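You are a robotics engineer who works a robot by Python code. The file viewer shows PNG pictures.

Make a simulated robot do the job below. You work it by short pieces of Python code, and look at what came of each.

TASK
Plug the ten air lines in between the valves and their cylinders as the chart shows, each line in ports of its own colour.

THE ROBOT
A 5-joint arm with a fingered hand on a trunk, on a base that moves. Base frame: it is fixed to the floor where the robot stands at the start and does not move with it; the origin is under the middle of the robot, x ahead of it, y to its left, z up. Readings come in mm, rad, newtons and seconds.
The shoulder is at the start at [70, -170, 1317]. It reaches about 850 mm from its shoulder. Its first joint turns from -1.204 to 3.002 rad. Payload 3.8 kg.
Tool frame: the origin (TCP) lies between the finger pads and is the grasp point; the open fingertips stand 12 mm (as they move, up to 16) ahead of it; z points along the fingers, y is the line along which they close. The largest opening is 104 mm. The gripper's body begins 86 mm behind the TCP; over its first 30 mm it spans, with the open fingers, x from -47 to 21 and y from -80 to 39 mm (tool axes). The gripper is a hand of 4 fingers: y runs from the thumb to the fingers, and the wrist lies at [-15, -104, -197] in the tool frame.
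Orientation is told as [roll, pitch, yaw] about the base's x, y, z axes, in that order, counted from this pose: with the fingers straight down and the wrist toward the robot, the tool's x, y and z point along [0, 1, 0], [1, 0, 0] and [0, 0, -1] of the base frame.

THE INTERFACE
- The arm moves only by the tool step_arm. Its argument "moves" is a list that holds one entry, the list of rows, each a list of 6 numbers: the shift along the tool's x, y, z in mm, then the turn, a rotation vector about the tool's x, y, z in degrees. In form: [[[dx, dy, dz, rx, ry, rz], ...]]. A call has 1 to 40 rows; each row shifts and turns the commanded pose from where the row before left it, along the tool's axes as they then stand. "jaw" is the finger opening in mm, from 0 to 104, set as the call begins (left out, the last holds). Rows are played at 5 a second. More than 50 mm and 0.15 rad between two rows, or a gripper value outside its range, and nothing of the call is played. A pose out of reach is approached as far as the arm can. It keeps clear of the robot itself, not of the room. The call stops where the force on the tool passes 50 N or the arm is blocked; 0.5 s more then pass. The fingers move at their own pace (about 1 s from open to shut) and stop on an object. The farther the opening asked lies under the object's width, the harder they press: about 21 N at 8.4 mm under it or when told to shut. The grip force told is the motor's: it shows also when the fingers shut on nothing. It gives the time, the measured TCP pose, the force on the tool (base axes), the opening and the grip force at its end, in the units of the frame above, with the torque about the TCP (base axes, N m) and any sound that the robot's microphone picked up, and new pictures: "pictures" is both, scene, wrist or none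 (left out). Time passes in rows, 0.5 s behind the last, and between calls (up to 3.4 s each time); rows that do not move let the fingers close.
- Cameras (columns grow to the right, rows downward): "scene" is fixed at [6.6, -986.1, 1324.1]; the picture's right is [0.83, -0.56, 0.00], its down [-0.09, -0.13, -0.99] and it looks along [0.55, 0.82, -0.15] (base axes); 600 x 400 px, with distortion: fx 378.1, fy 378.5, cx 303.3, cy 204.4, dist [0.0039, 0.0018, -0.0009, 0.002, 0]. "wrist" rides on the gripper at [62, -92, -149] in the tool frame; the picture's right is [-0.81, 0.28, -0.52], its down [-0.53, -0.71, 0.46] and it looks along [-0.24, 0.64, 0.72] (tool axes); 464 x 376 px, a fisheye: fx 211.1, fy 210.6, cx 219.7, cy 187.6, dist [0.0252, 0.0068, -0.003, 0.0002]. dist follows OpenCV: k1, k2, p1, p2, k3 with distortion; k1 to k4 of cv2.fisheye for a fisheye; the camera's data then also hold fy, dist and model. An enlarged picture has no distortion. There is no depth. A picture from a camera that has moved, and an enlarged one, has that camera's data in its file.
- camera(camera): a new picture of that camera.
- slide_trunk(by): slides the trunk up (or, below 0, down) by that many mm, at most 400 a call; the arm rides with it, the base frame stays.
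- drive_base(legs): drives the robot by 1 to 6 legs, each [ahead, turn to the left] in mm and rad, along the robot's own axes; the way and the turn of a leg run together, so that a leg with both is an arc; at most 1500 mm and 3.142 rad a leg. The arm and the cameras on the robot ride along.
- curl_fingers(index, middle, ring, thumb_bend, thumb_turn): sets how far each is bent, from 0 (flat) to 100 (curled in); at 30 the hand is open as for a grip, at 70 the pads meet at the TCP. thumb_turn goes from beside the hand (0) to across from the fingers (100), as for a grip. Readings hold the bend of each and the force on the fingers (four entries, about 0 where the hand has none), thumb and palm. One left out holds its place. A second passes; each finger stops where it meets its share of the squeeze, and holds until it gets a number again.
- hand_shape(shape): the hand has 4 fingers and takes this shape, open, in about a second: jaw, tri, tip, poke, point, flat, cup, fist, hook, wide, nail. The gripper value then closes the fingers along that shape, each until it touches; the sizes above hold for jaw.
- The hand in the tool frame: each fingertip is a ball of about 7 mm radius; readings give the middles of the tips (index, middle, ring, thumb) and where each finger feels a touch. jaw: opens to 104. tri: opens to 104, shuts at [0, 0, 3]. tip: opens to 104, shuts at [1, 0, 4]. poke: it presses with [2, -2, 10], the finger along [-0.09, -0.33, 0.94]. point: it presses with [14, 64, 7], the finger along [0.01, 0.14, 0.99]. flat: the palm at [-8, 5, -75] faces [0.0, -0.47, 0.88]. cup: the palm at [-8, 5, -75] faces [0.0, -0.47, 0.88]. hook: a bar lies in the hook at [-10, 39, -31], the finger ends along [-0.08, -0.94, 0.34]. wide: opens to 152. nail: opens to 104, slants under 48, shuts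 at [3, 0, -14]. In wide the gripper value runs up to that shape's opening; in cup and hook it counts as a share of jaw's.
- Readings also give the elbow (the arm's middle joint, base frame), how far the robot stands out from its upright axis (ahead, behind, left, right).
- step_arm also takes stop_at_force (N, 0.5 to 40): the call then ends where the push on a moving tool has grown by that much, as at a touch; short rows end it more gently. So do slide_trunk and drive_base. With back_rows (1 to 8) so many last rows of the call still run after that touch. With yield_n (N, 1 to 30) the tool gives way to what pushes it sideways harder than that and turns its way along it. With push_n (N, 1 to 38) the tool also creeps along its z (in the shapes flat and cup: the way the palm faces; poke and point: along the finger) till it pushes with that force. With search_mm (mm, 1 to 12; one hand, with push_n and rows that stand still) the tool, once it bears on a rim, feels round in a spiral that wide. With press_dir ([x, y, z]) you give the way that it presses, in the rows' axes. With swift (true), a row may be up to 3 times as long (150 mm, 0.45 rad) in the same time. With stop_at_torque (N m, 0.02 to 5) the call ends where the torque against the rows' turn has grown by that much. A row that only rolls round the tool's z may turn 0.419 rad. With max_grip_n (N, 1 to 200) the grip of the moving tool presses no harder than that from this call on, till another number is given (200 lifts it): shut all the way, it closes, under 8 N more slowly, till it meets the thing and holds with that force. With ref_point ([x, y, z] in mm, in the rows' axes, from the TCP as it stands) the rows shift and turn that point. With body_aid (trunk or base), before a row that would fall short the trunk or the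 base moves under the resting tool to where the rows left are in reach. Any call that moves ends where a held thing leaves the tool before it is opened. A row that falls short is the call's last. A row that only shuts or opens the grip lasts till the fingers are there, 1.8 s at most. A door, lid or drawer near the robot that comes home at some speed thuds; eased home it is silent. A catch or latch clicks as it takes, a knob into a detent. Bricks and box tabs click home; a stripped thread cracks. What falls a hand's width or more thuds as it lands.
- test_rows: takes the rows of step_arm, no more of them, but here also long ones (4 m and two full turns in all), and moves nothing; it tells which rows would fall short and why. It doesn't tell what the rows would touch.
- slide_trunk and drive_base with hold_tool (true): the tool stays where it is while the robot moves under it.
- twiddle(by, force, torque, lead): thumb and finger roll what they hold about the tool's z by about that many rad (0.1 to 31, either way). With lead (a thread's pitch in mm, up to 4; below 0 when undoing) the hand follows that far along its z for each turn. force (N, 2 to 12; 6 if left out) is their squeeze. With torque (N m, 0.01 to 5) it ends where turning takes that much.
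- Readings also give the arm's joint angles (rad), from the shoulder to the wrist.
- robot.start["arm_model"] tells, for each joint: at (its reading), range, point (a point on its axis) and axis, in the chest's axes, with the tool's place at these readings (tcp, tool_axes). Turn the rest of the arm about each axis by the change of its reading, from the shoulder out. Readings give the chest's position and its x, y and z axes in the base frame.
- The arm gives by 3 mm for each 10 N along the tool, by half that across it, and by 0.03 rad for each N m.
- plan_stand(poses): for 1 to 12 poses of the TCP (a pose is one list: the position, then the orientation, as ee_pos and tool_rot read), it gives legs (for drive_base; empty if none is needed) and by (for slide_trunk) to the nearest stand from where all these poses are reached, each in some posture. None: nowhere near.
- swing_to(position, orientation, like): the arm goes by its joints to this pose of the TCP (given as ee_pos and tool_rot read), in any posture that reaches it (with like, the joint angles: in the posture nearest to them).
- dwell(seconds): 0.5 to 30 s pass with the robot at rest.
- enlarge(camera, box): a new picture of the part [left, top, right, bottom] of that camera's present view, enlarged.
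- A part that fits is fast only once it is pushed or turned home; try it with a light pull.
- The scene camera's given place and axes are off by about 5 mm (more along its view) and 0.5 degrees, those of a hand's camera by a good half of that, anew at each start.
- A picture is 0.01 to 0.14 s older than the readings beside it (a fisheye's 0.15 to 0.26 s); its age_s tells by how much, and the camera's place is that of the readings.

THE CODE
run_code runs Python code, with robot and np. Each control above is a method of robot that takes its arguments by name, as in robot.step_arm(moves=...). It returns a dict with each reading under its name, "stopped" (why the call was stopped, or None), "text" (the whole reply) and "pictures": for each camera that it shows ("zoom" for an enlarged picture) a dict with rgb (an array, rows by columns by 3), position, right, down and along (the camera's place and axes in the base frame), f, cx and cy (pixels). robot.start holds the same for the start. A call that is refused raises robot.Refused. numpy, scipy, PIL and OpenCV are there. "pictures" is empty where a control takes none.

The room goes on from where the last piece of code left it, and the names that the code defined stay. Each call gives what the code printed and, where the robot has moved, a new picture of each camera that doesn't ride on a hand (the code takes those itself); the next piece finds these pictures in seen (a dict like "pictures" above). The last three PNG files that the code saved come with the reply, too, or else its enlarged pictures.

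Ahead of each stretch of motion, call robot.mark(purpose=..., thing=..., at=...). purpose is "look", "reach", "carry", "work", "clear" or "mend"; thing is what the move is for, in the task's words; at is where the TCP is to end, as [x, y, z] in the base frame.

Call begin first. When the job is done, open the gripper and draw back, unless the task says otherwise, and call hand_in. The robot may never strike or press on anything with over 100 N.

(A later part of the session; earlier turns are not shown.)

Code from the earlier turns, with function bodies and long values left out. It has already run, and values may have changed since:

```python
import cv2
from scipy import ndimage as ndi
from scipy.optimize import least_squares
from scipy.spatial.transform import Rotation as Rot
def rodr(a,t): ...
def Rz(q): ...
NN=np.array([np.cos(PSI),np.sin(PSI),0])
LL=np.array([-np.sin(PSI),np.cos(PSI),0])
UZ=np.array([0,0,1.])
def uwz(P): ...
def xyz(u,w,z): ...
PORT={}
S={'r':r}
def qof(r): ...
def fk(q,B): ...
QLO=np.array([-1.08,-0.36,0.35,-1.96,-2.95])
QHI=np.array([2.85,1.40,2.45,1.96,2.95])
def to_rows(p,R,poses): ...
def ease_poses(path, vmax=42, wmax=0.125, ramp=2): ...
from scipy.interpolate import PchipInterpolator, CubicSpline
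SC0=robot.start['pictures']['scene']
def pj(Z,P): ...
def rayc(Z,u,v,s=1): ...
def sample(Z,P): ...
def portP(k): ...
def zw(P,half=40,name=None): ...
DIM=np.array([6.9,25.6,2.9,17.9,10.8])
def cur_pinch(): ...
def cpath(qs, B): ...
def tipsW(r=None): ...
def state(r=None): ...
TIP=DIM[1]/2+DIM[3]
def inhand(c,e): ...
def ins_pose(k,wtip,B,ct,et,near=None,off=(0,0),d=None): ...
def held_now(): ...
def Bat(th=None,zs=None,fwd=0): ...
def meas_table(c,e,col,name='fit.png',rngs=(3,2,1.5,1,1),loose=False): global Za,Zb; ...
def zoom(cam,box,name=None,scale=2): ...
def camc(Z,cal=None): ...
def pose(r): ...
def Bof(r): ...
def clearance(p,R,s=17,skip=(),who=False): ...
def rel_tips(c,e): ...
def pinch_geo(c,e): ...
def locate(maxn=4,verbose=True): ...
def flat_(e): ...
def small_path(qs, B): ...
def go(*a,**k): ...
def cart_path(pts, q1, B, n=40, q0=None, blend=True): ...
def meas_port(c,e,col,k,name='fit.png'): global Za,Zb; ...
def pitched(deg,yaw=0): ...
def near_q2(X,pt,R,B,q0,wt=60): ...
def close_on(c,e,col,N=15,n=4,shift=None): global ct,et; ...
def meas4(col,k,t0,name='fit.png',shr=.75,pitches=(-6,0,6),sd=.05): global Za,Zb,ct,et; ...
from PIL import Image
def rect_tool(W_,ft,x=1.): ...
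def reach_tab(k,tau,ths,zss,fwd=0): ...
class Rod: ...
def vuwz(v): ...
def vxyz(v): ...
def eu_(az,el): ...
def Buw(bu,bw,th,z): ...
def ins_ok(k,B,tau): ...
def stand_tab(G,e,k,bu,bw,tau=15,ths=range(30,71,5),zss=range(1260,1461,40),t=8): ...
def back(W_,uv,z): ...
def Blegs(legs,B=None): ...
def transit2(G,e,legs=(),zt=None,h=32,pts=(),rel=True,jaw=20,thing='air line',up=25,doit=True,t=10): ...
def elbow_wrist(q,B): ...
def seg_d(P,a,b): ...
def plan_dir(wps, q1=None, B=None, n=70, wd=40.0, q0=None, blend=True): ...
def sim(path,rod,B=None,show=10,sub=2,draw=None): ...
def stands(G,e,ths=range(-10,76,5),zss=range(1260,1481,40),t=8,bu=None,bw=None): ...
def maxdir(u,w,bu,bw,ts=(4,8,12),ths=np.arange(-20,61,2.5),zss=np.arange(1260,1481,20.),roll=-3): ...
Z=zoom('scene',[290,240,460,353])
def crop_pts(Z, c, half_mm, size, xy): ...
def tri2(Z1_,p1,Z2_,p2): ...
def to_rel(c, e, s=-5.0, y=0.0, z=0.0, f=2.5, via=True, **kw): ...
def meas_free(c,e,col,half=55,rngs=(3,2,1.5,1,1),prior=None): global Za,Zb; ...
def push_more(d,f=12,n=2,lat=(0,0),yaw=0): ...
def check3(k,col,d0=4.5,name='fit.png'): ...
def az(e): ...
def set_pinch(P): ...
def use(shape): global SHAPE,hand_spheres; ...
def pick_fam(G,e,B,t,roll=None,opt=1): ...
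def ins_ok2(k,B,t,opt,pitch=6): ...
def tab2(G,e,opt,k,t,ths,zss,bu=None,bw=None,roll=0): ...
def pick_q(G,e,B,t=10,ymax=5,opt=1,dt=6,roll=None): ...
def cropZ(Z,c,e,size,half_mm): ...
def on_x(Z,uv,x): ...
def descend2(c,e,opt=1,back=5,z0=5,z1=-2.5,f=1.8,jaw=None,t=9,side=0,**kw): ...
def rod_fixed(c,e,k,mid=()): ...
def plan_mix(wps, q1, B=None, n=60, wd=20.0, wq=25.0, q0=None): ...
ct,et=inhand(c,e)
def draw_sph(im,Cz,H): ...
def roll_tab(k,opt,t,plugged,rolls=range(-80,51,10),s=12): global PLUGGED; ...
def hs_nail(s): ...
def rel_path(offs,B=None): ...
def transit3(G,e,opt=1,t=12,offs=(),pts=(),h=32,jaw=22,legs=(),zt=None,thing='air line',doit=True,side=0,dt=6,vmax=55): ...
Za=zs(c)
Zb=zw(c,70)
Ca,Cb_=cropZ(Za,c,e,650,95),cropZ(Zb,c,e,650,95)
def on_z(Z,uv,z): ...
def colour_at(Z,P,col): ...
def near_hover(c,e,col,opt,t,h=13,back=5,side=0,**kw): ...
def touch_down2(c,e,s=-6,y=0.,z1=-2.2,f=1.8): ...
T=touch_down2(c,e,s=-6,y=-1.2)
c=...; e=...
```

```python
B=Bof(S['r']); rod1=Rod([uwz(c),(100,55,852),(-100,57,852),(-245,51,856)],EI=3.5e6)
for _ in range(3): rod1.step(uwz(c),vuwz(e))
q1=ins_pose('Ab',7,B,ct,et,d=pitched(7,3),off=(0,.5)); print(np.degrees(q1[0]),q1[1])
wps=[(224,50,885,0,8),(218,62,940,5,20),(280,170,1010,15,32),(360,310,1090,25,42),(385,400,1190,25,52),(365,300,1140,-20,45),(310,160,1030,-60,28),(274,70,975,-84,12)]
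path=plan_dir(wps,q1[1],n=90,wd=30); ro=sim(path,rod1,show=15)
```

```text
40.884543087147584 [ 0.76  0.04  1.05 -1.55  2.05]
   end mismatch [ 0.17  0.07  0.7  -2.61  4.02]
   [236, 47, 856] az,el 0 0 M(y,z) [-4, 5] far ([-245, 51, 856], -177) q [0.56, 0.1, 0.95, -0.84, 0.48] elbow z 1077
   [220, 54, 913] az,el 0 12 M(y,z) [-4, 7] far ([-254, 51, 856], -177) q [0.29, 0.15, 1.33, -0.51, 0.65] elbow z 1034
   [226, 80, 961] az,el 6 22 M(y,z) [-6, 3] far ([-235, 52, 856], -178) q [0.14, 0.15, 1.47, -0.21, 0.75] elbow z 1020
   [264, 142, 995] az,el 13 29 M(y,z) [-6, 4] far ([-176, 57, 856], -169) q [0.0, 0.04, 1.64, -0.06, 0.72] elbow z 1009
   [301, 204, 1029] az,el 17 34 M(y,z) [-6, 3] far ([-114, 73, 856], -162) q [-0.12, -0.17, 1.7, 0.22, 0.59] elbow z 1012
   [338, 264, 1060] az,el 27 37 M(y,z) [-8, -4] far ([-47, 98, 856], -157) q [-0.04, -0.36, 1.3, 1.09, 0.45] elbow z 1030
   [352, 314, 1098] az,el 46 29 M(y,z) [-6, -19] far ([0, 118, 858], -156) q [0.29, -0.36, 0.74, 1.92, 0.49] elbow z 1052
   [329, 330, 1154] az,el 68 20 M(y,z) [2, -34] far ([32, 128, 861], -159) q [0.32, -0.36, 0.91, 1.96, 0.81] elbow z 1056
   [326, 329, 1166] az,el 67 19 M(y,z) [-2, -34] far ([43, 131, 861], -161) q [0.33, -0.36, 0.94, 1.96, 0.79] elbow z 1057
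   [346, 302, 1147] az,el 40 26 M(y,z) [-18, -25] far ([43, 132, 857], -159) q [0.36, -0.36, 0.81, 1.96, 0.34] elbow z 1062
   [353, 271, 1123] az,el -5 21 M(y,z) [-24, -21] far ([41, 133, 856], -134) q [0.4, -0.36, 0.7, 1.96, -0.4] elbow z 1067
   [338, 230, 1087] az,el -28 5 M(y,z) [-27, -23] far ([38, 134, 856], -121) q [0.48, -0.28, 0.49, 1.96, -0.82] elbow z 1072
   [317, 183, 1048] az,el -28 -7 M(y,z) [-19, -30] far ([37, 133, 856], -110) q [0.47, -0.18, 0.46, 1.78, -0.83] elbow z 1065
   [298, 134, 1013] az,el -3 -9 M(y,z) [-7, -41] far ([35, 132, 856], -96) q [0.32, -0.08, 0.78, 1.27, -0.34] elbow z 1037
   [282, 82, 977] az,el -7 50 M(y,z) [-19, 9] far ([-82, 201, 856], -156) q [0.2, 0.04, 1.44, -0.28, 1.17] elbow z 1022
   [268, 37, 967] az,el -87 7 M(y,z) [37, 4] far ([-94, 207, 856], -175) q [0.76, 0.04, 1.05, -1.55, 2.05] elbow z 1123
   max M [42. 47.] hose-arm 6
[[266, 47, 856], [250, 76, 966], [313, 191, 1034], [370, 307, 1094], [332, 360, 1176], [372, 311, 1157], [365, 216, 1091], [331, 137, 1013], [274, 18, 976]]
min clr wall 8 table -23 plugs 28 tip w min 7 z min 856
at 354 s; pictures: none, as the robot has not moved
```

```python
def best_q(X,d,B,seeds=([.1,.2,1.9,-.9,1.6],[.4,.1,1.6,-1.3,2.2],[0,.3,2.2,-.5,1.5])):
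    out=[]; hi=QHI.copy(); hi[3]=.3; lo=QLO.copy(); lo[4]=0
    for q0 in seeds:
        def res(q): p2,R2=fk(q,B); return np.r_[(p2+R2@ct-X),60*(R2@et-d)]
        s=least_squares(res,q0,bounds=(lo+.03,hi-.03)); p2,R2=fk(s.x,B); out.append((s.cost,np.linalg.norm(p2+R2@ct-X),np.degrees(np.arccos(np.clip((R2@et)@d,-1,1))),s.x))
    return min(out,key=lambda x:x[0])[1:]
for th in (28,40,52):
    for X_,a_,l_ in (((330,400,1226),41,62),((300,300,1292),32,72),((380,280,1290),24,72),((250,240,1350),20,85),((330,250,1100),22,45),((400,330,1180),28,55)):
        dp,da,q=best_q(xyz(*X_),vxyz(eu_(a_,l_)),Bat(th)); print(th,X_,round(dp),round(da),np.round(q,2))
```

```text
28 (330, 400, 1226) 127 14 [-0.4   1.37  2.42  0.26  2.31]
28 (300, 300, 1292) 62 32 [ 0.6  -0.31  2.42 -1.93  0.9 ]
28 (380, 280, 1290) 41 29 [ 0.61 -0.33  2.39 -1.93  0.95]
28 (250, 240, 1350) 5 17 [ 0.11 -0.3   2.42 -0.5   1.36]
28 (330, 250, 1100) 4 18 [ 0.01 -0.33  2.27 -1.14  0.58]
28 (400, 330, 1180) 76 32 [ 0.4  -0.33  2.32 -1.93  0.64]
40 (330, 400, 1226) 51 12 [-0.42  1.37  2.42  0.2   2.46]
40 (300, 300, 1292) 5 4 [-0.19  1.37  2.42 -0.12  2.79]
40 (380, 280, 1290) 17 8 [ 0.03 -0.33  2.42 -0.61  1.07]
40 (250, 240, 1350) 17 11 [-0.01  1.29  2.12  0.27  2.92]
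40 (330, 250, 1100) 0 0 [-0.23  0.12  2.24 -0.47  1.09]
40 (400, 330, 1180) 21 27 [ 0.36 -0.29  2.42 -1.93  0.72]
52 (330, 400, 1226) 21 14 [-0.46  1.37  2.37  0.27  2.63]
52 (300, 300, 1292) 70 10 [-0.2   1.36  2.18  0.27  2.91]
52 (380, 280, 1290) 6 2 [-0.17  1.37  2.42 -0.37  2.86]
52 (250, 240, 1350) 115 8 [ 0.04  1.37  2.42 -0.99  2.92]
52 (330, 250, 1100) 0 0 [-0.48  1.21  2.29 -0.47  2.25]
52 (400, 330, 1180) 4 12 [-0.32  0.19  2.42 -0.38  1.37]
at 354 s; pictures: none, as the robot has not moved
```

```python
def plan_keys(wps,q1,B=None,n=90,wd=45.,wq=14.):
    B=Bof(S['r']) if B is None else B; q0=qof(S['r']); K=[q0]; hi=QHI.copy(); hi[3]=.2; lo=QLO.copy()
    for i,w in enumerate(wps):
        X=xyz(*w[:3]); d=vxyz(eu_(*w[3:5])); f=(i+1)/(len(wps)+1); qr=.5*K[-1]+.5*(q0+(q1-q0)*f)
        def res(q): p2,R2=fk(q,B); return np.r_[(p2+R2@ct-X),wd*(R2@et-d),wq*(q-qr)*[.3,.6,.3,1,1]]
        K.append(least_squares(res,np.clip(K[-1],lo+.04,hi-.04),bounds=(lo+.03,hi-.03)).x)
    K=np.array(K+[q1]); PR_=[fk(q,B) for q in K]; d=np.r_[0,np.cumsum([max(np.linalg.norm(b[0]-a[0]),100*Rot.from_matrix(a[1].T@b[1]).magnitude()) for a,b in zip(PR_[:-1],PR_[1:])])]
    plan_dir.Q=Q=PchipInterpolator(d/d[-1],K)(np.linspace(0,1,n)); out=[fk(q,B) for q in Q]; plan_keys.s=d/d[-1]
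    pm,Rm=pose(S['r']); dp=pm-out[0][0]; dR=Rot.from_matrix(Rm@out[0][1].T).as_rotvec()
    return [(a+dp*(1-i/(n-1)),Rot.from_rotvec(dR*(1-i/(n-1))).as_matrix()@b) for i,(a,b) in enumerate(out)]
q1=ins_pose('4b',7,B,ct,et,d=pitched(7,-3),off=(0,.5)); print(np.degrees(q1[0]),q1[1])
wps=[(224,50,885,0,8),(218,62,940,3,20),(280,150,1020,10,35),(340,215,1150,10,55),(345,210,1290,-10,72),(315,200,1368,-80,75),(205,165,1310,-130,62),(65,125,1160,-130,46),(-30,80,1010,-108,22)]
path=plan_keys(wps,q1[1]); ro=sim(path,rod1,show=15)
```

```text
16.640347012751977 [ 0.55  0.49  1.19 -1.61  1.94]
   [236, 47, 856] az,el 0 0 M(y,z) [-4, 5] far ([-245, 51, 856], -177) q [0.56, 0.1, 0.95, -0.84, 0.48] elbow z 1077
   [218, 59, 936] az,el -1 16 M(y,z) [-2, 9] far ([-251, 51, 856], -178) q [0.25, 0.16, 1.43, -0.55, 0.73] elbow z 1031
   [248, 119, 970] az,el 1 25 M(y,z) [2, 7] far ([-205, 55, 856], -171) q [0.09, 0.09, 1.68, -0.51, 0.78] elbow z 1014
   [292, 157, 1049] az,el 5 36 M(y,z) [-1, 8] far ([-125, 72, 856], -166) q [0.03, -0.06, 1.9, -0.52, 0.8] elbow z 1010
   [331, 194, 1126] az,el 1 48 M(y,z) [2, 8] far ([-37, 98, 858], -162) q [0.05, -0.26, 2.12, -0.77, 0.81] elbow z 1022
   [338, 215, 1164] az,el -3 51 M(y,z) [6, 9] far ([-1, 113, 860], -158) q [0.1, -0.33, 2.25, -1.04, 0.85] elbow z 1032
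   [344, 208, 1253] az,el -9 61 M(y,z) [6, 8] far ([83, 144, 864], -160) q [0.31, -0.33, 2.32, -1.29, 1.05] elbow z 1052
   [332, 206, 1346] az,el -37 75 M(y,z) [7, 8] far ([255, 203, 871], -163) q [0.52, -0.3, 2.38, -1.45, 1.39] elbow z 1081
   [279, 183, 1355] az,el -111 72 M(y,z) [14, 1] far ([290, 211, 877], 68) q [0.51, -0.13, 2.41, -1.42, 1.85] elbow z 1069
   [207, 162, 1310] az,el -131 66 M(y,z) [6, -14] far ([277, 213, 866], -36) q [0.34, 0.16, 2.42, -1.26, 2.25] elbow z 1042
   [155, 145, 1256] az,el -126 58 M(y,z) [19, -16] far ([273, 210, 860], -13) q [0.25, 0.35, 2.39, -1.34, 2.5] elbow z 1047
   [93, 130, 1193] az,el -124 50 M(y,z) [28, -9] far ([273, 210, 856], -10) q [0.19, 0.5, 2.33, -1.5, 2.67] elbow z 1062
   [55, 120, 1142] az,el -122 43 M(y,z) [30, -7] far ([275, 210, 856], -12) q [0.19, 0.53, 2.23, -1.61, 2.7] elbow z 1067
   [15, 99, 1078] az,el -114 35 M(y,z) [31, -2] far ([277, 209, 856], -14) q [0.24, 0.53, 2.0, -1.7, 2.57] elbow z 1071
   [-32, 79, 1007] az,el -106 21 M(y,z) [20, 10] far ([281, 209, 856], -18) q [0.34, 0.53, 1.67, -1.74, 2.34] elbow z 1082
   [-45, 37, 950] az,el -92 7 M(y,z) [-3, 22] far ([283, 209, 856], -21) q [0.55, 0.49, 1.19, -1.61, 1.94] elbow z 1109
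   max M [31. 22.] hose-arm 148
[[266, 47, 856], [269, 109, 977], [342, 182, 1126], [358, 210, 1229], [322, 196, 1396], [191, 151, 1331], [82, 114, 1217], [12, 81, 1108], [-48, 15, 967]]
min clr wall 7 table 1 plugs 6 tip w min 7 z min 856
at 354 s; pictures: none, as the robot has not moved
```

```python
ih=int(np.argmax([p_[2] for p_,_ in path])); print(ih)
robot.mark(purpose='carry',thing='blue air line, plug for valve 4',at=[float(x) for x in portP('4b')-NN*18])
r=go(ease_poses(path[:ih+1],vmax=30,wmax=.1,ramp=3),max_grip_n=18); state(); locate()
Z=zoom('scene',[200,110,460,330]); Image.fromarray(Z['rgb']).resize((1040,880),Image.LANCZOS).save('sc.png')
```

```text
45
Traceback (most recent call last):
  File "code280", line 4, in <module>
    r=go(ease_poses(path[:ih+1],vmax=30,wmax=.1,ramp=3),max_grip_n=18); state(); locate()
  File "code104", line 7, in go
    return _go(*a,**k)
  File "code66", line 6, in go
    if not t.startswith('every row'): raise RuntimeError(t)
                                      ^^^^^^^^^^^^^^^^^^^^^
RuntimeError: would fall short: row 15, 16, 17, 18, 19, 20, 21, 22, 23, 24, 25 (row 15: the arm would meet the robot's body; short by 16.0 mm and 0.035 rad; the last pose is in reach with the trunk moved by -250.0 mm; with body_aid the robot looks for a place from which the rows are in reach)
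fingertips at the last pose, as now bent (base frame): [[644.0, 222.0, 1362.0], [617.0, 188.0, 1351.0], [609.0, 184.0, 1335.0], [622.0, 226.0, 1368.0]]
at 354 s; pictures: scene
```

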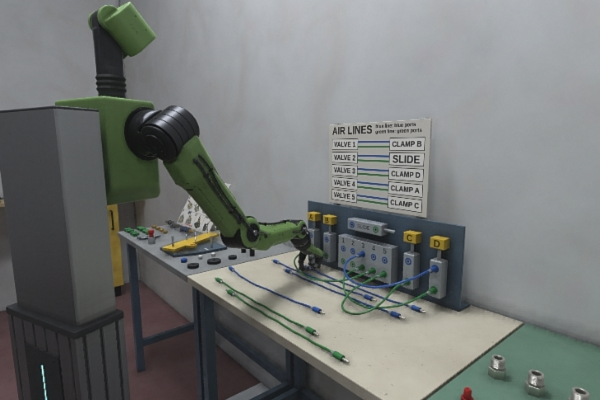

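```python
def test(ps,start=None): return robot.test_rows(moves=[to_rows(*(start or pose(S['r'])),ps)])['text'][:260]
def plan_keys(wps,q1,B=None,n=90,wd=45.,wq=14.,q2min=-.12):
    B=Bof(S['r']) if B is None else B; q0=qof(S['r']); K=[q0]; hi=QHI.copy(); hi[3]=.2; lo=QLO.copy(); lo[1]=q2min-.03
    for i,w in enumerate(wps):
        X=xyz(*w[:3]); d=vxyz(eu_(*w[3:5])); f=(i+1)/(len(wps)+1); qr=.5*K[-1]+.5*(q0+(q1-q0)*f)
        def res(q): p2,R2=fk(q,B); return np.r_[(p2+R2@ct-X),wd*(R2@et-d),wq*(q-qr)*[.3,.6,.3,1,1]]
        K.append(least_squares(res,np.clip(K[-1],lo+.04,hi-.04),bounds=(lo+.03,hi-.03)).x)
    K=np.array(K+[q1]); PR_=[fk(q,B) for q in K]; d=np.r_[0,np.cumsum([max(np.linalg.norm(b[0]-a[0]),100*Rot.from_matrix(a[1].T@b[1]).magnitude()) for a,b in zip(PR_[:-1],PR_[1:])])]
    plan_dir.Q=Q=PchipInterpolator(d/d[-1],K)(np.linspace(0,1,n)); out=[fk(q,B) for q in Q]; plan_keys.s=d/d[-1]
    pm,Rm=pose(S['r']); dp=pm-out[0][0]; dR=Rot.from_matrix(Rm@out[0][1].T).as_rotvec()
    return [(a+dp*(1-i/(n-1)),Rot.from_rotvec(dR*(1-i/(n-1))).as_matrix()@b) for i,(a,b) in enumerate(out)]
wps=[(224,50,885,0,8),(218,62,940,3,20),(270,145,1020,10,35),(295,195,1150,10,56),(295,205,1290,-10,72),(275,205,1372,-70,76),(190,170,1315,-130,62),(60,128,1160,-130,46),(-30,80,1010,-108,22)]
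for q2m in (-.2,-.12,-.04):
    path=plan_keys(wps,q1[1],q2min=q2m); print(q2m,test(ease_poses(path,vmax=60,wmax=.3)))
    if test(ease_poses(path,vmax=60,wmax=.3)).startswith('every'): break
ro=sim(path,rod1,show=12)
```

```text
-0.2 would fall short: row 8, 9, 10, 11, 12 (row 8: the arm would meet the robot's body; short by 17.0 mm and 0.052 rad; another posture of the arm reaches the last pose; with body_aid the robot looks for a place from which the rows are in reach)
fingertips at the 
-0.12 every row is in reach
fingertips at the last pose, as now bent (base frame): [[834.0, -123.0, 948.0], [810.0, -121.0, 986.0], [791.0, -121.0, 989.0], [832.0, -102.0, 957.0]]
   [236, 47, 856] az,el 0 0 M(y,z) [-4, 5] far ([-245, 51, 856], -177) q [0.56, 0.1, 0.95, -0.84, 0.48] elbow z 1077
   [219, 64, 942] az,el -1 17 M(y,z) [-2, 9] far ([-248, 51, 856], -177) q [0.23, 0.16, 1.47, -0.54, 0.74] elbow z 1029
   [256, 133, 984] az,el 2 28 M(y,z) [2, 7] far ([-190, 58, 856], -169) q [0.05, 0.06, 1.74, -0.49, 0.8] elbow z 1011
   [286, 162, 1093] az,el 6 42 M(y,z) [-2, 8] far ([-106, 77, 857], -166) q [0.03, -0.05, 2.01, -0.57, 0.89] elbow z 1010
   [287, 193, 1154] az,el -1 51 M(y,z) [4, 8] far ([-60, 93, 859], -159) q [0.05, -0.12, 2.24, -0.88, 1.02] elbow z 1013
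   [288, 195, 1258] az,el -10 57 M(y,z) [4, 12] far ([32, 130, 864], -158) q [0.33, -0.12, 2.4, -1.36, 1.17] elbow z 1040
   [283, 192, 1338] az,el -10 75 M(y,z) [1, 7] far ([185, 179, 867], -166) q [0.44, -0.12, 2.42, -1.3, 1.42] elbow z 1056
   [233, 178, 1347] az,el -149 77 M(y,z) [4, -3] far ([257, 191, 869], -139) q [0.35, 0.06, 2.42, -1.1, 2.02] elbow z 1041
   [172, 158, 1293] az,el -140 64 M(y,z) [2, -18] far ([250, 197, 864], -49) q [0.22, 0.35, 2.41, -1.12, 2.48] elbow z 1044
   [109, 135, 1218] az,el -127 54 M(y,z) [23, -17] far ([246, 194, 856], -20) q [0.17, 0.5, 2.36, -1.37, 2.68] elbow z 1061
   [56, 126, 1153] az,el -123 45 M(y,z) [28, -13] far ([248, 193, 856], -23) q [0.16, 0.56, 2.27, -1.58, 2.74] elbow z 1069
   [13, 103, 1084] az,el -115 36 M(y,z) [31, -8] far ([250, 193, 856], -24) q [0.22, 0.55, 2.04, -1.69, 2.6] elbow z 1072
   [-33, 78, 1004] az,el -106 21 M(y,z) [24, 6] far ([254, 192, 856], -29) q [0.34, 0.53, 1.65, -1.74, 2.33] elbow z 1082
   [-45, 37, 950] az,el -92 7 M(y,z) [4, 18] far ([256, 193, 856], -32) q [0.55, 0.49, 1.19, -1.61, 1.94] elbow z 1109
   max M [31. 21.] hose-arm 145
[[266, 47, 856], [265, 105, 975], [310, 169, 1128], [305, 191, 1251], [281, 193, 1395], [168, 154, 1329], [70, 114, 1210], [2, 81, 1102], [-48, 15, 966]]
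min clr wall 7 table 1 plugs 6 tip w min 7 z min 856
at 354 s; pictures: scene
```

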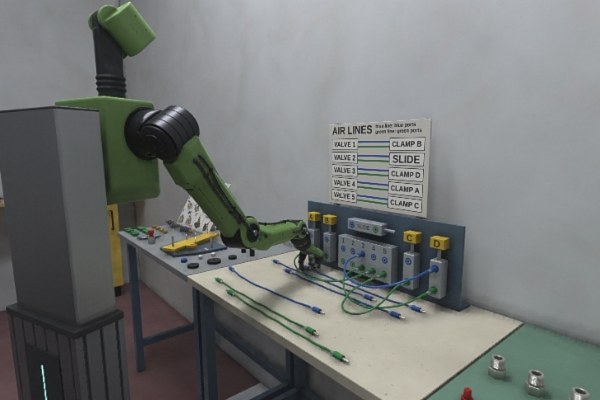

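```python
ih=int(np.argmax([(p_+R_@ct)[2] for p_,R_ in path])); print(ih,uwz(path[ih][0]))
r=go(ease_poses(path[:ih+1],vmax=30,wmax=.1,ramp=3),max_grip_n=18); state(); locate()
Z=zoom('scene',[200,110,460,330]); Image.fromarray(Z['rgb']).resize((1040,880),Image.LANCZOS).save('sc.png')
```

```text
46 [ 281.26  183.81 1369.11]
t 359.9 stop: None uwz [ 287.26  185.62 1369.08] F(u,w,z) [ 0.39 -0.14 -0.4 ] w 8.2 gf 18.1 q [ 0.43 -0.12  2.43 -1.15  1.65] zs 1350.6 {}
   err(u,w,z) [ 6.    1.81 -0.03] deg [-0.02 -0.21  0.2 ] 28 rows
   tips [4.1, 9.6, -13.5] [3.7, -13.2, -16.0] ff [15.2, 0.0, 0.0, 0.0, 15.3, 0.0] bend [75.0, 100.0, 100.0, 50.0, 100.0] touch [[3.7, 5.7, -13.8], None, None, [2.7, -8.4, -14.7]] T [0.0, -0.03, 0.0]
   locate ['Sb'] corr(u,w,z) [-2.08  0.53  0.11] res 0.01 read- [1.5 1.2 0.7] fk- [0.5 0.7 1.5]
at 360 s; pictures: scene, sc.png
```

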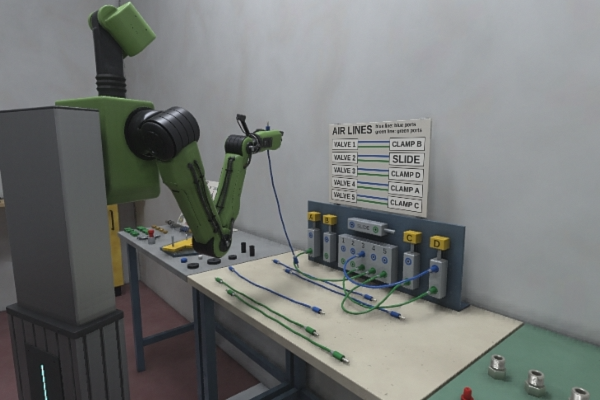

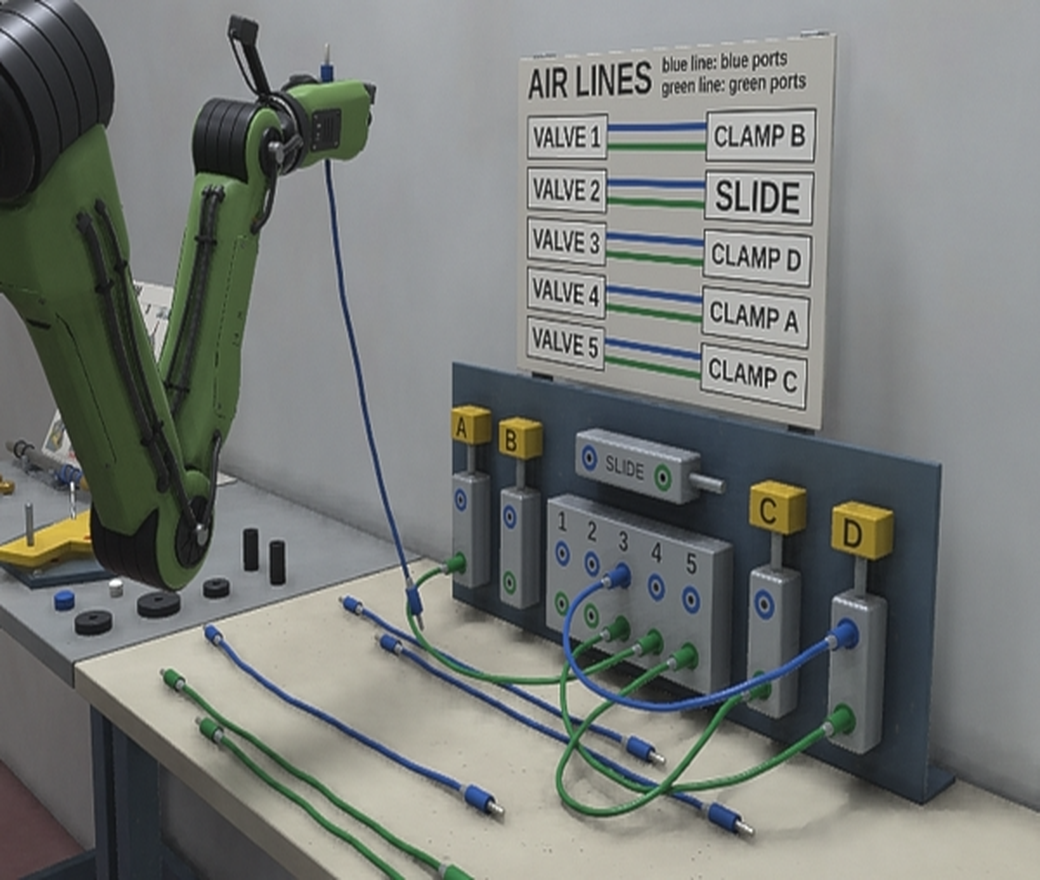

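```python
c,e=held_now(); print(uwz(c),vuwz(e))
Z=zoom('scene',[254,215,354,281]); Image.fromarray(Z['rgb']).resize((900,594),Image.LANCZOS).save('sc.png')
o,d=rayc(SC0,303.6,260.3)
for z in (870,885,895,905): P=o+d*(z-o[2])/d[2]; print(np.round(uwz(P)),round(np.linalg.norm(P-c)))
```

```text
[ 272.52  193.52 1372.93] [-0.02 -0.01  1.  ]
[281.  27. 870.] 530
[245.  57. 885.] 507
[221.  78. 895.] 494
[196.  98. 905.] 484
at 360 s; pictures: sc.png
```

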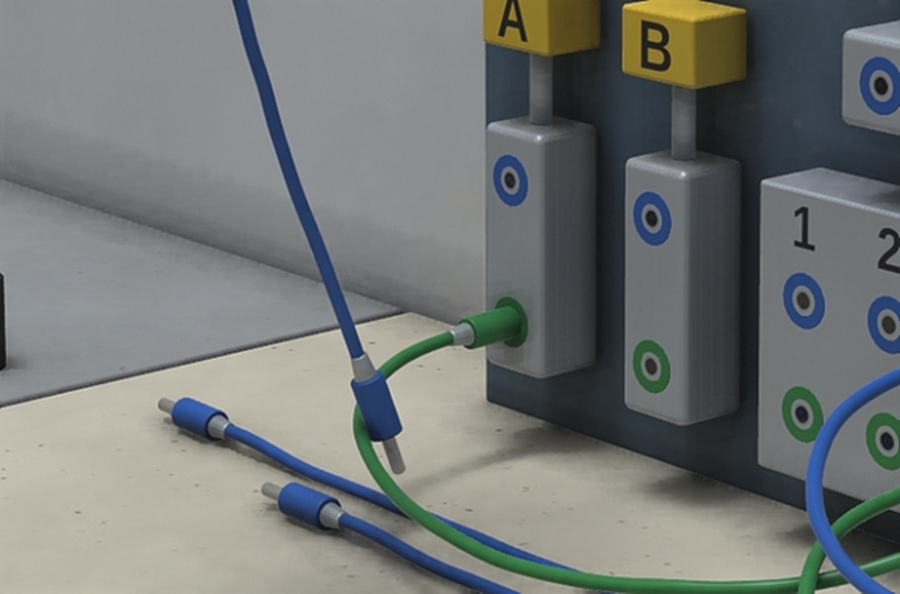

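```python
ims=[]
for i in range(3):
    Z=zoom('scene',[270,235,330,285]); ims.append(cv2.resize(Z['rgb'],(480,400)))
Image.fromarray(np.hstack(ims)).save('sc.png')
o,d=rayc(SC0,295.8-.5,260.1-.5)
for z in (885,895,900,905,910): P=o+d*(z-o[2])/d[2]; print(np.round(uwz(P)),round(np.linalg.norm(P-c)))
```

```text
[273.  76. 885.] 502
[248.  96. 895.] 488
[235. 106. 900.] 482
[223. 116. 905.] 477
[210. 126. 910.] 472
at 360 s; pictures: sc.png
```

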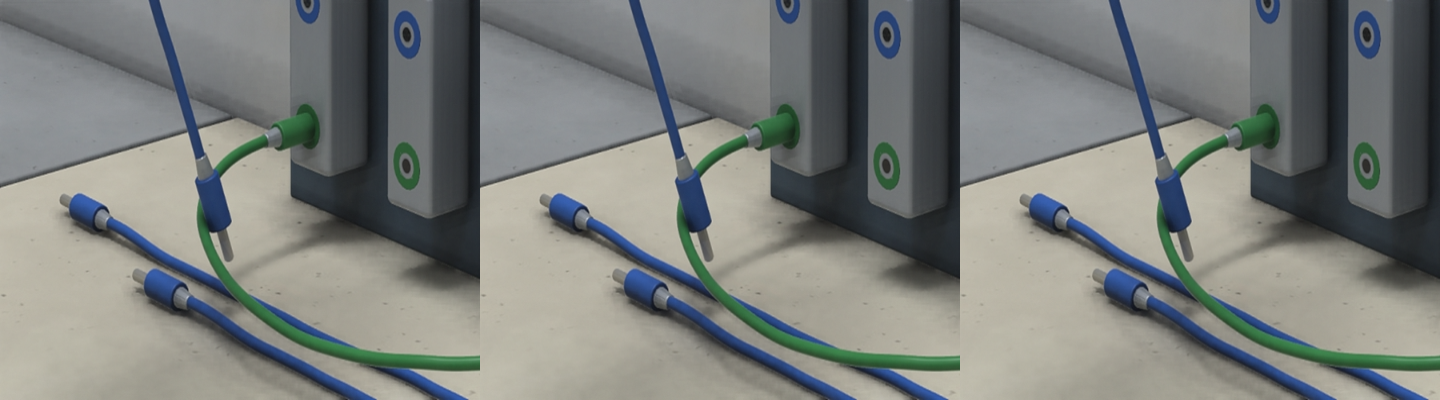

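```python
def key_q(w,B,qr,wd=45.,wq=14.,q2min=-.12):
    hi=QHI.copy(); hi[3]=.2; lo=QLO.copy(); lo[1]=q2min-.03; X=xyz(*w[:3]); d=vxyz(eu_(*w[3:5]))
    def res(q): p2,R2=fk(q,B); return np.r_[(p2+R2@ct-X),wd*(R2@et-d),wq*(q-qr)*[.3,.6,.3,1,1]]
    q=least_squares(res,np.clip(qr,lo+.04,hi-.04),bounds=(lo+.02,hi-.02)).x; p2,R2=fk(q,B); print('   ',np.round(uwz(p2+R2@ct)),np.round(vuwz(R2@et),2),q); return q
B=Bof(S['r']); qa=key_q((280,205,1422,20,85),B,qof(S['r']))
ps=ease_poses(cpath([qof(S['r']),qa],B),vmax=14,ramp=1); r=go(ps); state()
Z=zoom('scene',[240,215,340,281]); a=cv2.resize(Z['rgb'],(750,495)); Z=zoom('scene',[240,215,340,281]); Image.fromarray(np.hstack([a,cv2.resize(Z['rgb'],(750,495))])).save('sc.png')
```

```text
[ 279.  199. 1423.] [0.08 0.1  0.99] [ 0.57 -0.13  2.43 -1.24  1.51]
t 361.5 stop: None uwz [ 289.97  190.74 1418.7 ] F(u,w,z) [-0.26 -0.57 -0.5 ] w 8.2 gf 18.0 q [ 0.57 -0.12  2.44 -1.24  1.52] zs 1350.6 {}
   err(u,w,z) [-0.63 -0.1   0.5 ] deg [ 0.   -0.07 -0.19] 5 rows
   tips [4.1, 9.6, -13.5] [3.7, -13.2, -16.0] ff [15.1, 0.1, 0.0, 0.1, 15.2, 0.0] bend [75.0, 100.0, 100.0, 50.0, 100.0] touch [[2.6, 5.6, -13.2], None, None, [2.8, -8.2, -14.9]] T [0.01, 0.03, 0.02]
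at 363 s; pictures: scene, sc.png
```

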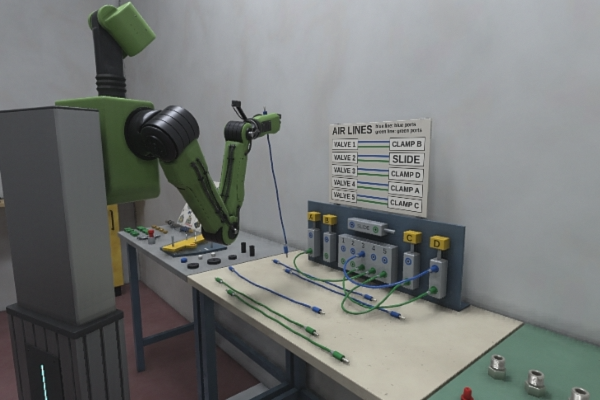

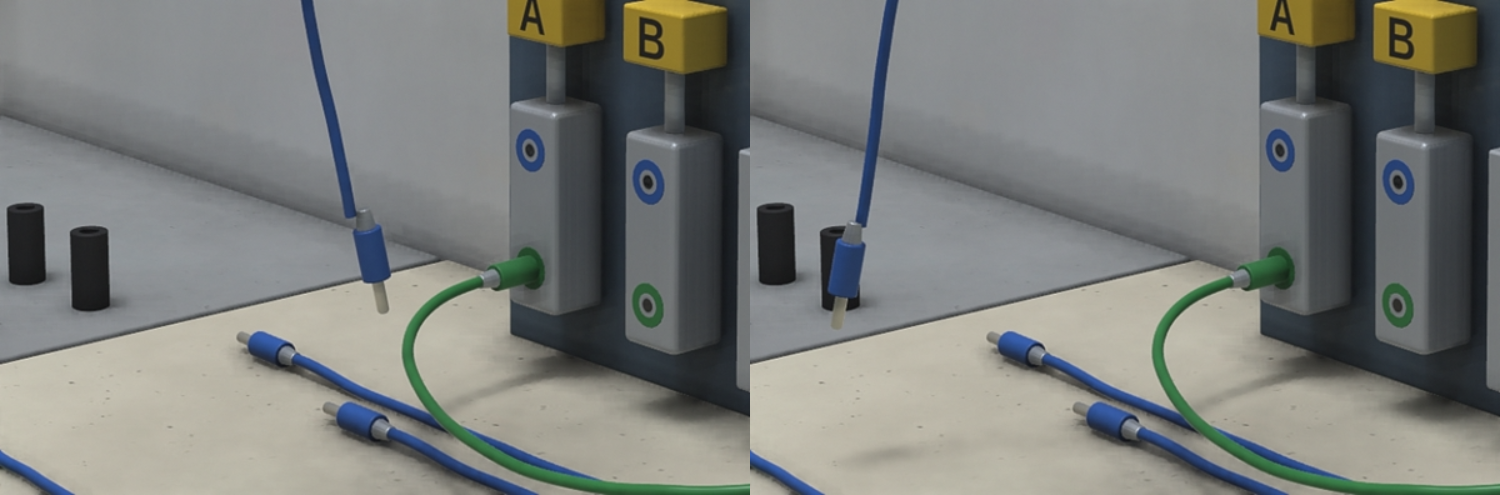

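```python
def plug_px(box=(235,225,325,275)):
    r_=robot.enlarge(camera='scene',box=list(box)); Z=r_['pictures']['zoom']; f=Z['rgb'].astype(float); m=((f[...,2]-(f[...,0]+f[...,1])/2)/(f.max(2)+25))>.3
    k=f.shape[1]/(box[2]-box[0]); m=ndi.binary_opening(m,np.ones((int(k*2.4),int(k*2.4)))); m[int((262-box[1])*k):]=0; m[:,int((305-box[0])*k):]=0
    lab,n=ndi.label(m)
    if n==0: return r_.get('clock'),None
    i=1+np.argmax(ndi.sum(m,lab,range(1,n+1))); v,u=ndi.center_of_mass(lab==i); return r_.get('clock'),(round(box[0]+u/k,1),round(box[1]+v/k,1))
for i in range(10): print(plug_px())
```

```text
(None, (np.float64(275.8), np.float64(256.0)))
(None, (np.float64(273.4), np.float64(255.9)))
(None, (np.float64(267.9), np.float64(256.4)))
(None, (np.float64(278.4), np.float64(255.6)))
(None, (np.float64(261.2), np.float64(256.2)))
(None, (np.float64(276.6), np.float64(255.7)))
(None, (np.float64(266.1), np.float64(256.3)))
(None, (np.float64(270.6), np.float64(256.1)))
(None, (np.float64(267.5), np.float64(256.3)))
(None, (np.float64(269.5), np.float64(256.1)))
at 373 s; pictures: 1249_zoom.png, 1250_zoom.png, 1251_zoom.png
```

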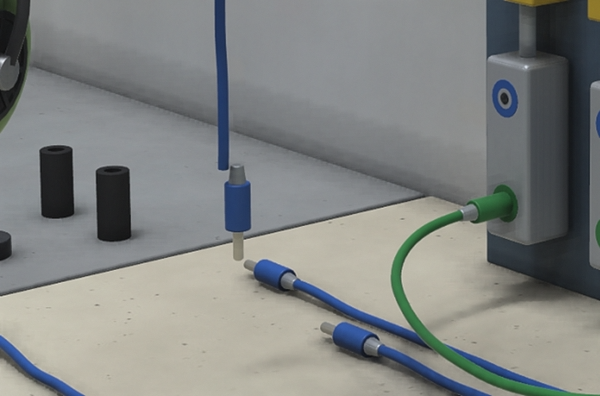

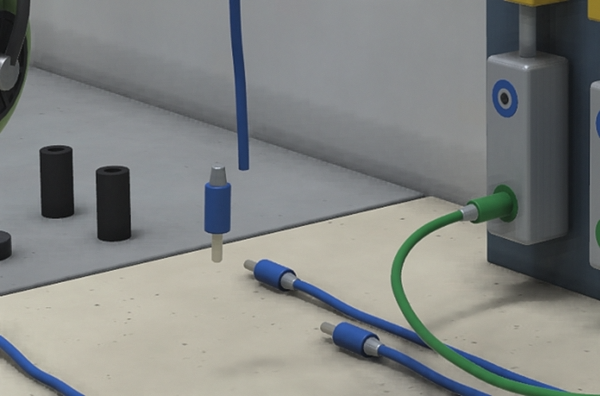

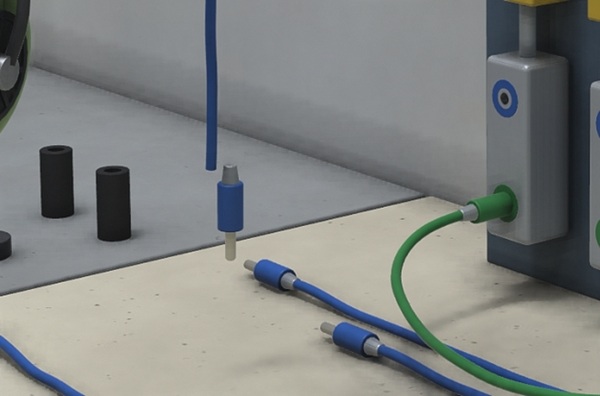

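```python
o,d=rayc(SC0,269.,256.); P=o+d*(943-o[2])/d[2]; print(np.round(uwz(P)))
B=Bof(S['r']); c,e=held_now(); rodh=Rod([uwz(c),uwz(c)-[0,0,240],uwz(c)+[3,3,-481]],EI=3.5e6)
for _ in range(3): rodh.step(uwz(c),vuwz(e))
q1=ins_pose('4b',7,B,ct,et,d=pitched(7,-3),off=(0,.5)); print(np.degrees(q1[0]),q1[1])
wps=[(272,205,1362,-150,86),(215,195,1338,-160,76),(130,165,1282,-145,63),(45,135,1175,-130,47),(-30,85,1020,-108,24),(-46,55,962,-96,11)]
path=plan_keys(wps,q1[1]); print(test(ease_poses(path,vmax=60,wmax=.3))); ro=sim(path,rodh,show=12)
```

```text
[220. 235. 943.]
16.249256191289447 [ 0.54  0.5   1.2  -1.61  1.94]
every row is in reach
fingertips at the last pose, as now bent (base frame): [[836.0, -126.0, 947.0], [810.0, -125.0, 987.0], [792.0, -125.0, 990.0], [834.0, -104.0, 956.0]]
   [278, 199, 1423] az,el 53 82 M(y,z) [-6, 1] far ([270, 188, 942], -126) q [0.57, -0.12, 2.44, -1.24, 1.52] elbow z 1082
   [271, 197, 1369] az,el 90 85 M(y,z) [-4, -2] far ([271, 188, 888], -89) q [0.37, -0.12, 2.42, -1.0, 1.59] elbow z 1045
   [231, 196, 1345] az,el 164 77 M(y,z) [1, -1] far ([264, 190, 869], 141) q [0.23, 0.08, 2.42, -0.81, 1.99] elbow z 1025
   [186, 183, 1313] az,el -161 72 M(y,z) [0, -18] far ([255, 196, 865], -37) q [0.13, 0.39, 2.42, -0.81, 2.44] elbow z 1041
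   [142, 166, 1289] az,el -142 67 M(y,z) [10, -18] far ([253, 194, 862], -17) q [0.06, 0.67, 2.42, -0.89, 2.79] elbow z 1085
   [120, 154, 1266] az,el -135 64 M(y,z) [16, -16] far ([253, 193, 860], -12) q [0.06, 0.71, 2.42, -1.03, 2.84] elbow z 1092
   [85, 140, 1223] az,el -128 57 M(y,z) [23, -11] far ([254, 193, 857], -11) q [0.08, 0.68, 2.39, -1.3, 2.83] elbow z 1089
   [52, 136, 1183] az,el -126 50 M(y,z) [26, -7] far ([255, 193, 856], -17) q [0.11, 0.66, 2.35, -1.53, 2.83] elbow z 1084
   [35, 128, 1159] az,el -125 46 M(y,z) [28, -4] far ([257, 193, 856], -18) q [0.14, 0.63, 2.29, -1.62, 2.8] elbow z 1081
   [14, 113, 1119] az,el -120 41 M(y,z) [28, -2] far ([260, 193, 856], -19) q [0.18, 0.61, 2.15, -1.68, 2.7] elbow z 1080
   [-10, 97, 1069] az,el -113 34 M(y,z) [28, 1] far ([262, 192, 856], -20) q [0.23, 0.58, 1.97, -1.73, 2.56] elbow z 1079
   [-30, 85, 1020] az,el -107 25 M(y,z) [23, 6] far ([266, 192, 856], -23) q [0.29, 0.55, 1.75, -1.74, 2.39] elbow z 1081
   [-43, 64, 976] az,el -99 15 M(y,z) [10, 14] far ([269, 192, 856], -28) q [0.39, 0.53, 1.48, -1.69, 2.15] elbow z 1089
   [-45, 37, 950] az,el -92 7 M(y,z) [0, 20] far ([270, 193, 856], -29) q [0.54, 0.5, 1.2, -1.61, 1.94] elbow z 1108
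   max M [28. 20.] hose-arm 144
[[280, 202, 1453], [252, 200, 1383], [170, 176, 1338], [118, 150, 1303], [63, 124, 1235], [25, 113, 1185], [-7, 84, 1118], [-38, 59, 1033], [-48, 14, 958]]
min clr wall 33 table 86 plugs 5 tip w min 7 z min 954
at 377 s; pictures: scene
```

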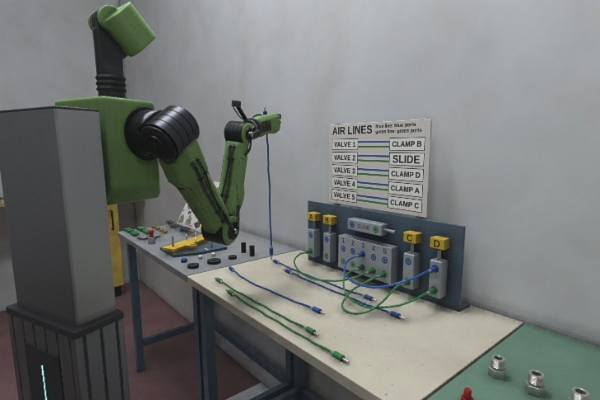

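```python
robot.mark(purpose='carry',thing='blue air line, plug for valve 4',at=[float(x) for x in portP('4b')-NN*18])
r=go(ease_poses(path,vmax=32,wmax=.11,ramp=3)); state(); locate()
if r['stopped'] is None: c,e=meas4('b','4b',et[2])
```

```text
t 383.5 stop: None uwz [-41.63  40.26 931.51] F(u,w,z) [-0.75  0.48  0.3 ] w 8.1 gf 17.9 q [ 0.55  0.49  1.18 -1.59  1.93] zs 1350.6 {}
   err(u,w,z) [-0.5   0.66 -4.46] deg [0.15 0.07 0.42] 27 rows
   tips [4.1, 9.6, -13.5] [3.7, -13.2, -16.0] ff [14.8, 0.1, 0.0, 0.1, 14.8, 0.1] bend [75.0, 100.0, 100.0, 50.0, 100.0] touch [[3.9, 5.9, -14.7], None, None, [2.9, -8.4, -15.0]] T [-0.03, -0.02, 0.02]
   locate ['Sg', '5b', '2b', '1b'] corr(u,w,z) [-1.06 -1.37  0.95] res 0.15 read- [1.5 1.8 1.5] fk- [1.3 1.3 1.9]
     wrist+tilt prior tip [-3.29  5.9  -5.12] [0.96 0.04 0.27]
     start -6 tip [-4.13  6.1  -8.08] score [ 1.4 44.1]
     start 0 tip [-3.2   5.85 -4.66] score [ 3.4 49.3]
     start 6 tip [-3.14  5.84 -4.55] score [ 2.8 48.7]
   et [0.96 0.05 0.28] e [-0.12 -0.99  0.03] off-axis 7.0 s,y,d [-4.  -0.2 -0.4] TIP [-3.2   5.85 -4.66]
at 384 s; pictures: scene, fit.png
```

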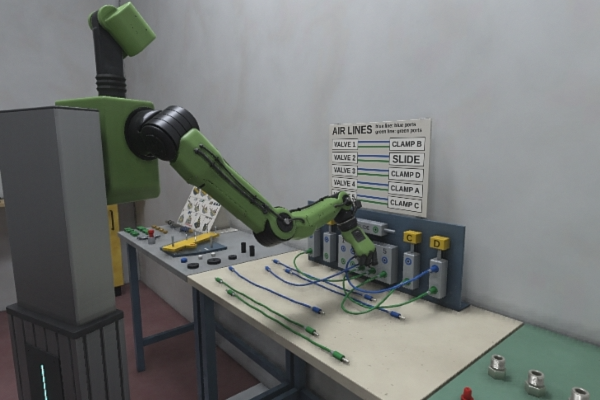

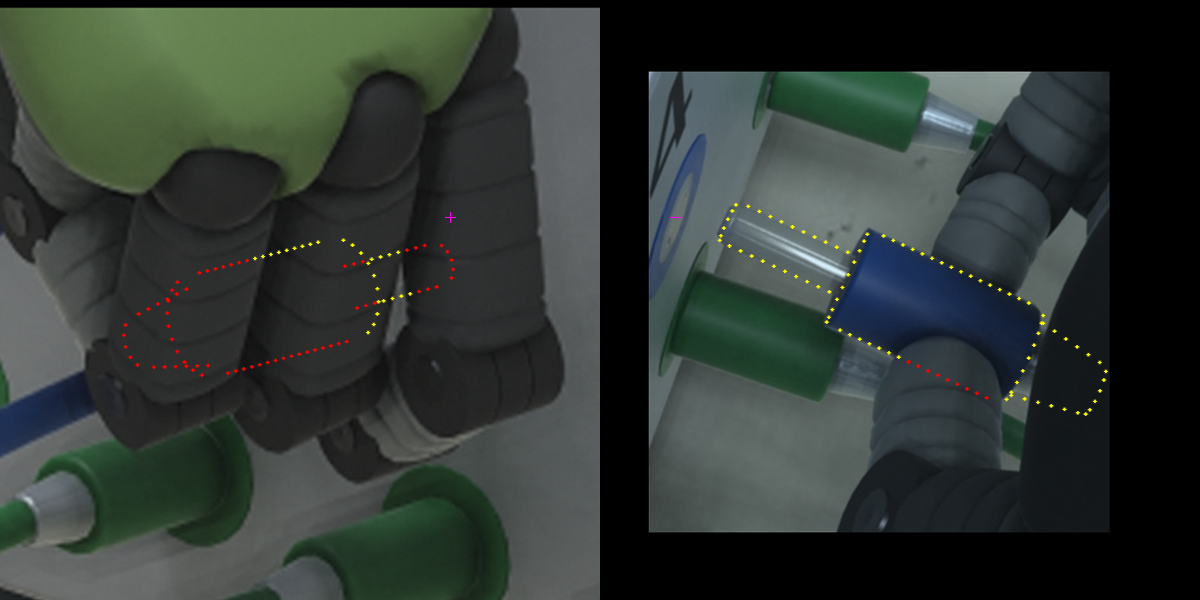

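```python
robot.mark(purpose='work',thing='blue plug into valve 4',at=[float(x) for x in portP('4b')-NN*18])
def enter3(k,depth=11,turn=.8,du=0,dz=0,pre=3.5):
    # first onto the axis clear of the face, then in
    B=Bof(S['r']); c,e=held_now(); s0=pinch_geo(c,e)[0]; L=TIP-s0; o=du*LL+dz*UZ; T0=c+e*TIP+o; P=portP(k); p,R=pose(S['r']); q=qof(S['r']); qs=[]; tp=ct+et*TIP; gp=ct+et*s0
    w0=(P-T0)@NN; M=P-NN*min(pre,w0); n=max(1,int(np.ceil(np.linalg.norm(M-T0)/4.8)))
    for X in [T0+(M-T0)*(i+1)/n for i in range(n)]+[P-NN*1.2,P+NN*1.]: q=near_q2(X-o,tp,R,B,q); qs.append(q)
    ax=np.cross(e,NN); ang=np.arcsin(np.linalg.norm(ax)); ax/=np.linalg.norm(ax)
    for dep,f in ((3.5,.45),(6,.9),(6+(depth-6)/2,1),(depth,1)):
        d=rodr(ax,ang*f)@e; q=near_q2(P+NN*dep-d*L-o*(1-f),gp,rodr(ax,ang*f*turn)@R,B,q); qs.append(q)
    ps=small_path(qs,B); print('   end q',q,'clr',np.round(clearance(*ps[-1],10)),clearance(*ps[-1],10,who=True),'hand tilt',round(np.degrees(np.arcsin(ps[-1][1][:,2]@NN)),1)); return ps
r=go(enter3('4b',dz=.4),stop_at_force=4.5); state(); locate(); c,e=meas_port(*held_now(),'b','4b'); print(inhand(c,e),np.round(pinch_geo(c,e),1))
```

```text
end q [ 0.61  0.5   1.08 -1.54  1.81] clr [16. 89.  6.] (1, 1, 7) hand tilt 16.6
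t 385.4 stop: stopped in row 7: the force on the tool changed by as much as was asked; the commanded pose now lies on the row's line, as far along as the tool got uwz [-39.8   33.65 937.94] F(u,w,z) [ 1.08  2.5  -0.4 ] w 8.1 gf 18.0 q [ 0.58  0.49  1.14 -1.58  1.89] zs 1350.5 {}
   err(u,w,z) [ 3.77 10.5   0.02] deg [ 0.53 -0.64 -3.55] 8 rows
   tips [4.1, 9.6, -13.5] [3.7, -13.2, -16.0] ff [14.8, 0.0, 0.0, 0.1, 15.1, 0.1] bend [75.0, 100.0, 100.0, 50.0, 100.0] touch [[2.4, 5.9, -15.1], None, None, [2.5, -7.8, -15.1]] T [0.0, -0.06, -0.03]
   locate ['Sg', 'Sb'] corr(u,w,z) [-1.9  -0.58  0.06] res 0.03 read- [1.  0.7 2.6] fk- [0.6 1.3 1.2]
  fit c [ 843.04 -114.74  950.87] uwz [-45.49  30.46 950.87] e(u,w,z) [-0.041, -0.988, 0.151] n [4, 40] med 0.09 sd [0.13 0.47 1.39 0.7  1.93]
   depth -0.1 off-axis 9.0 tips [[-3.2, -9.6, -1.6], [-3.1, 11.6, 7.1]]
(array([  6.68,  -0.18, -11.89]), array([ 0.99, -0.04,  0.16])) [-3.1  1.7  2.4]
at 385 s; pictures: scene, fit.png
```

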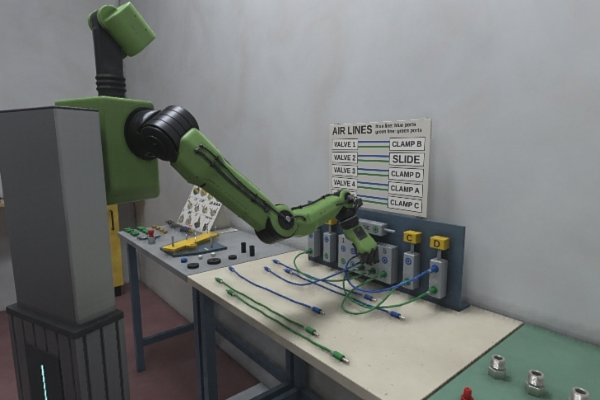

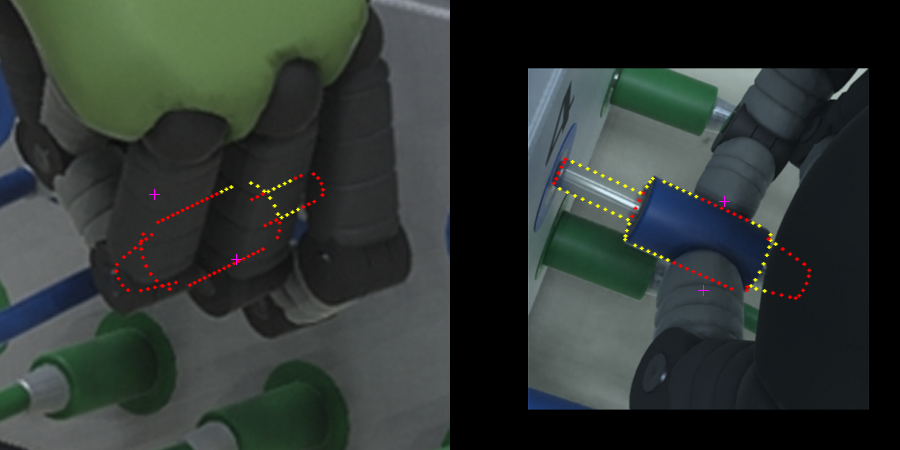

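```python
def show_mouth(k,half=9,name='a.png'):
    P=portP(k); Z=zw(P,20); C=cropZ(Z,P,np.zeros(3),800,half*2.2); im=cv2.resize(C['rgb'],(800,800),interpolation=cv2.INTER_CUBIC).copy(); raw=im.copy()
    for rr in (3.2,6,12.5):
        for a in np.arange(0,360,10): uv=pj(C,P+rr*(LL*np.cos(np.radians(a))+UZ*np.sin(np.radians(a)))); cv2.circle(im,(int(uv[0]),int(uv[1])),1,(255,0,0),-1)
    for v,t_ in ((LL*8,'left'),(UZ*8,'up'),(-NN*8,'out')): uv=pj(C,P+v); u0=pj(C,P); cv2.line(im,(int(u0[0]),int(u0[1])),(int(uv[0]),int(uv[1])),(255,255,0),1); cv2.putText(im,t_,(int(uv[0]),int(uv[1])),0,.5,(255,255,0))
    Image.fromarray(np.hstack([raw,im])).save(name); return C
C_=show_mouth('4b'); print(uwz(camc(C_)[0])-[PORT['4b'][0],0,PORT['4b'][1]]); print(DIM)
c_,e_=held_now(); print(uwz(c_+e_*TIP)-[PORT['4b'][0],0,PORT['4b'][1]])
```

```text
[ 51.52  16.7  168.13]
[ 6.9 25.6  2.9 17.9 10.8]
[-1.35 -0.62  0.56]
at 385 s; pictures: a.png
```

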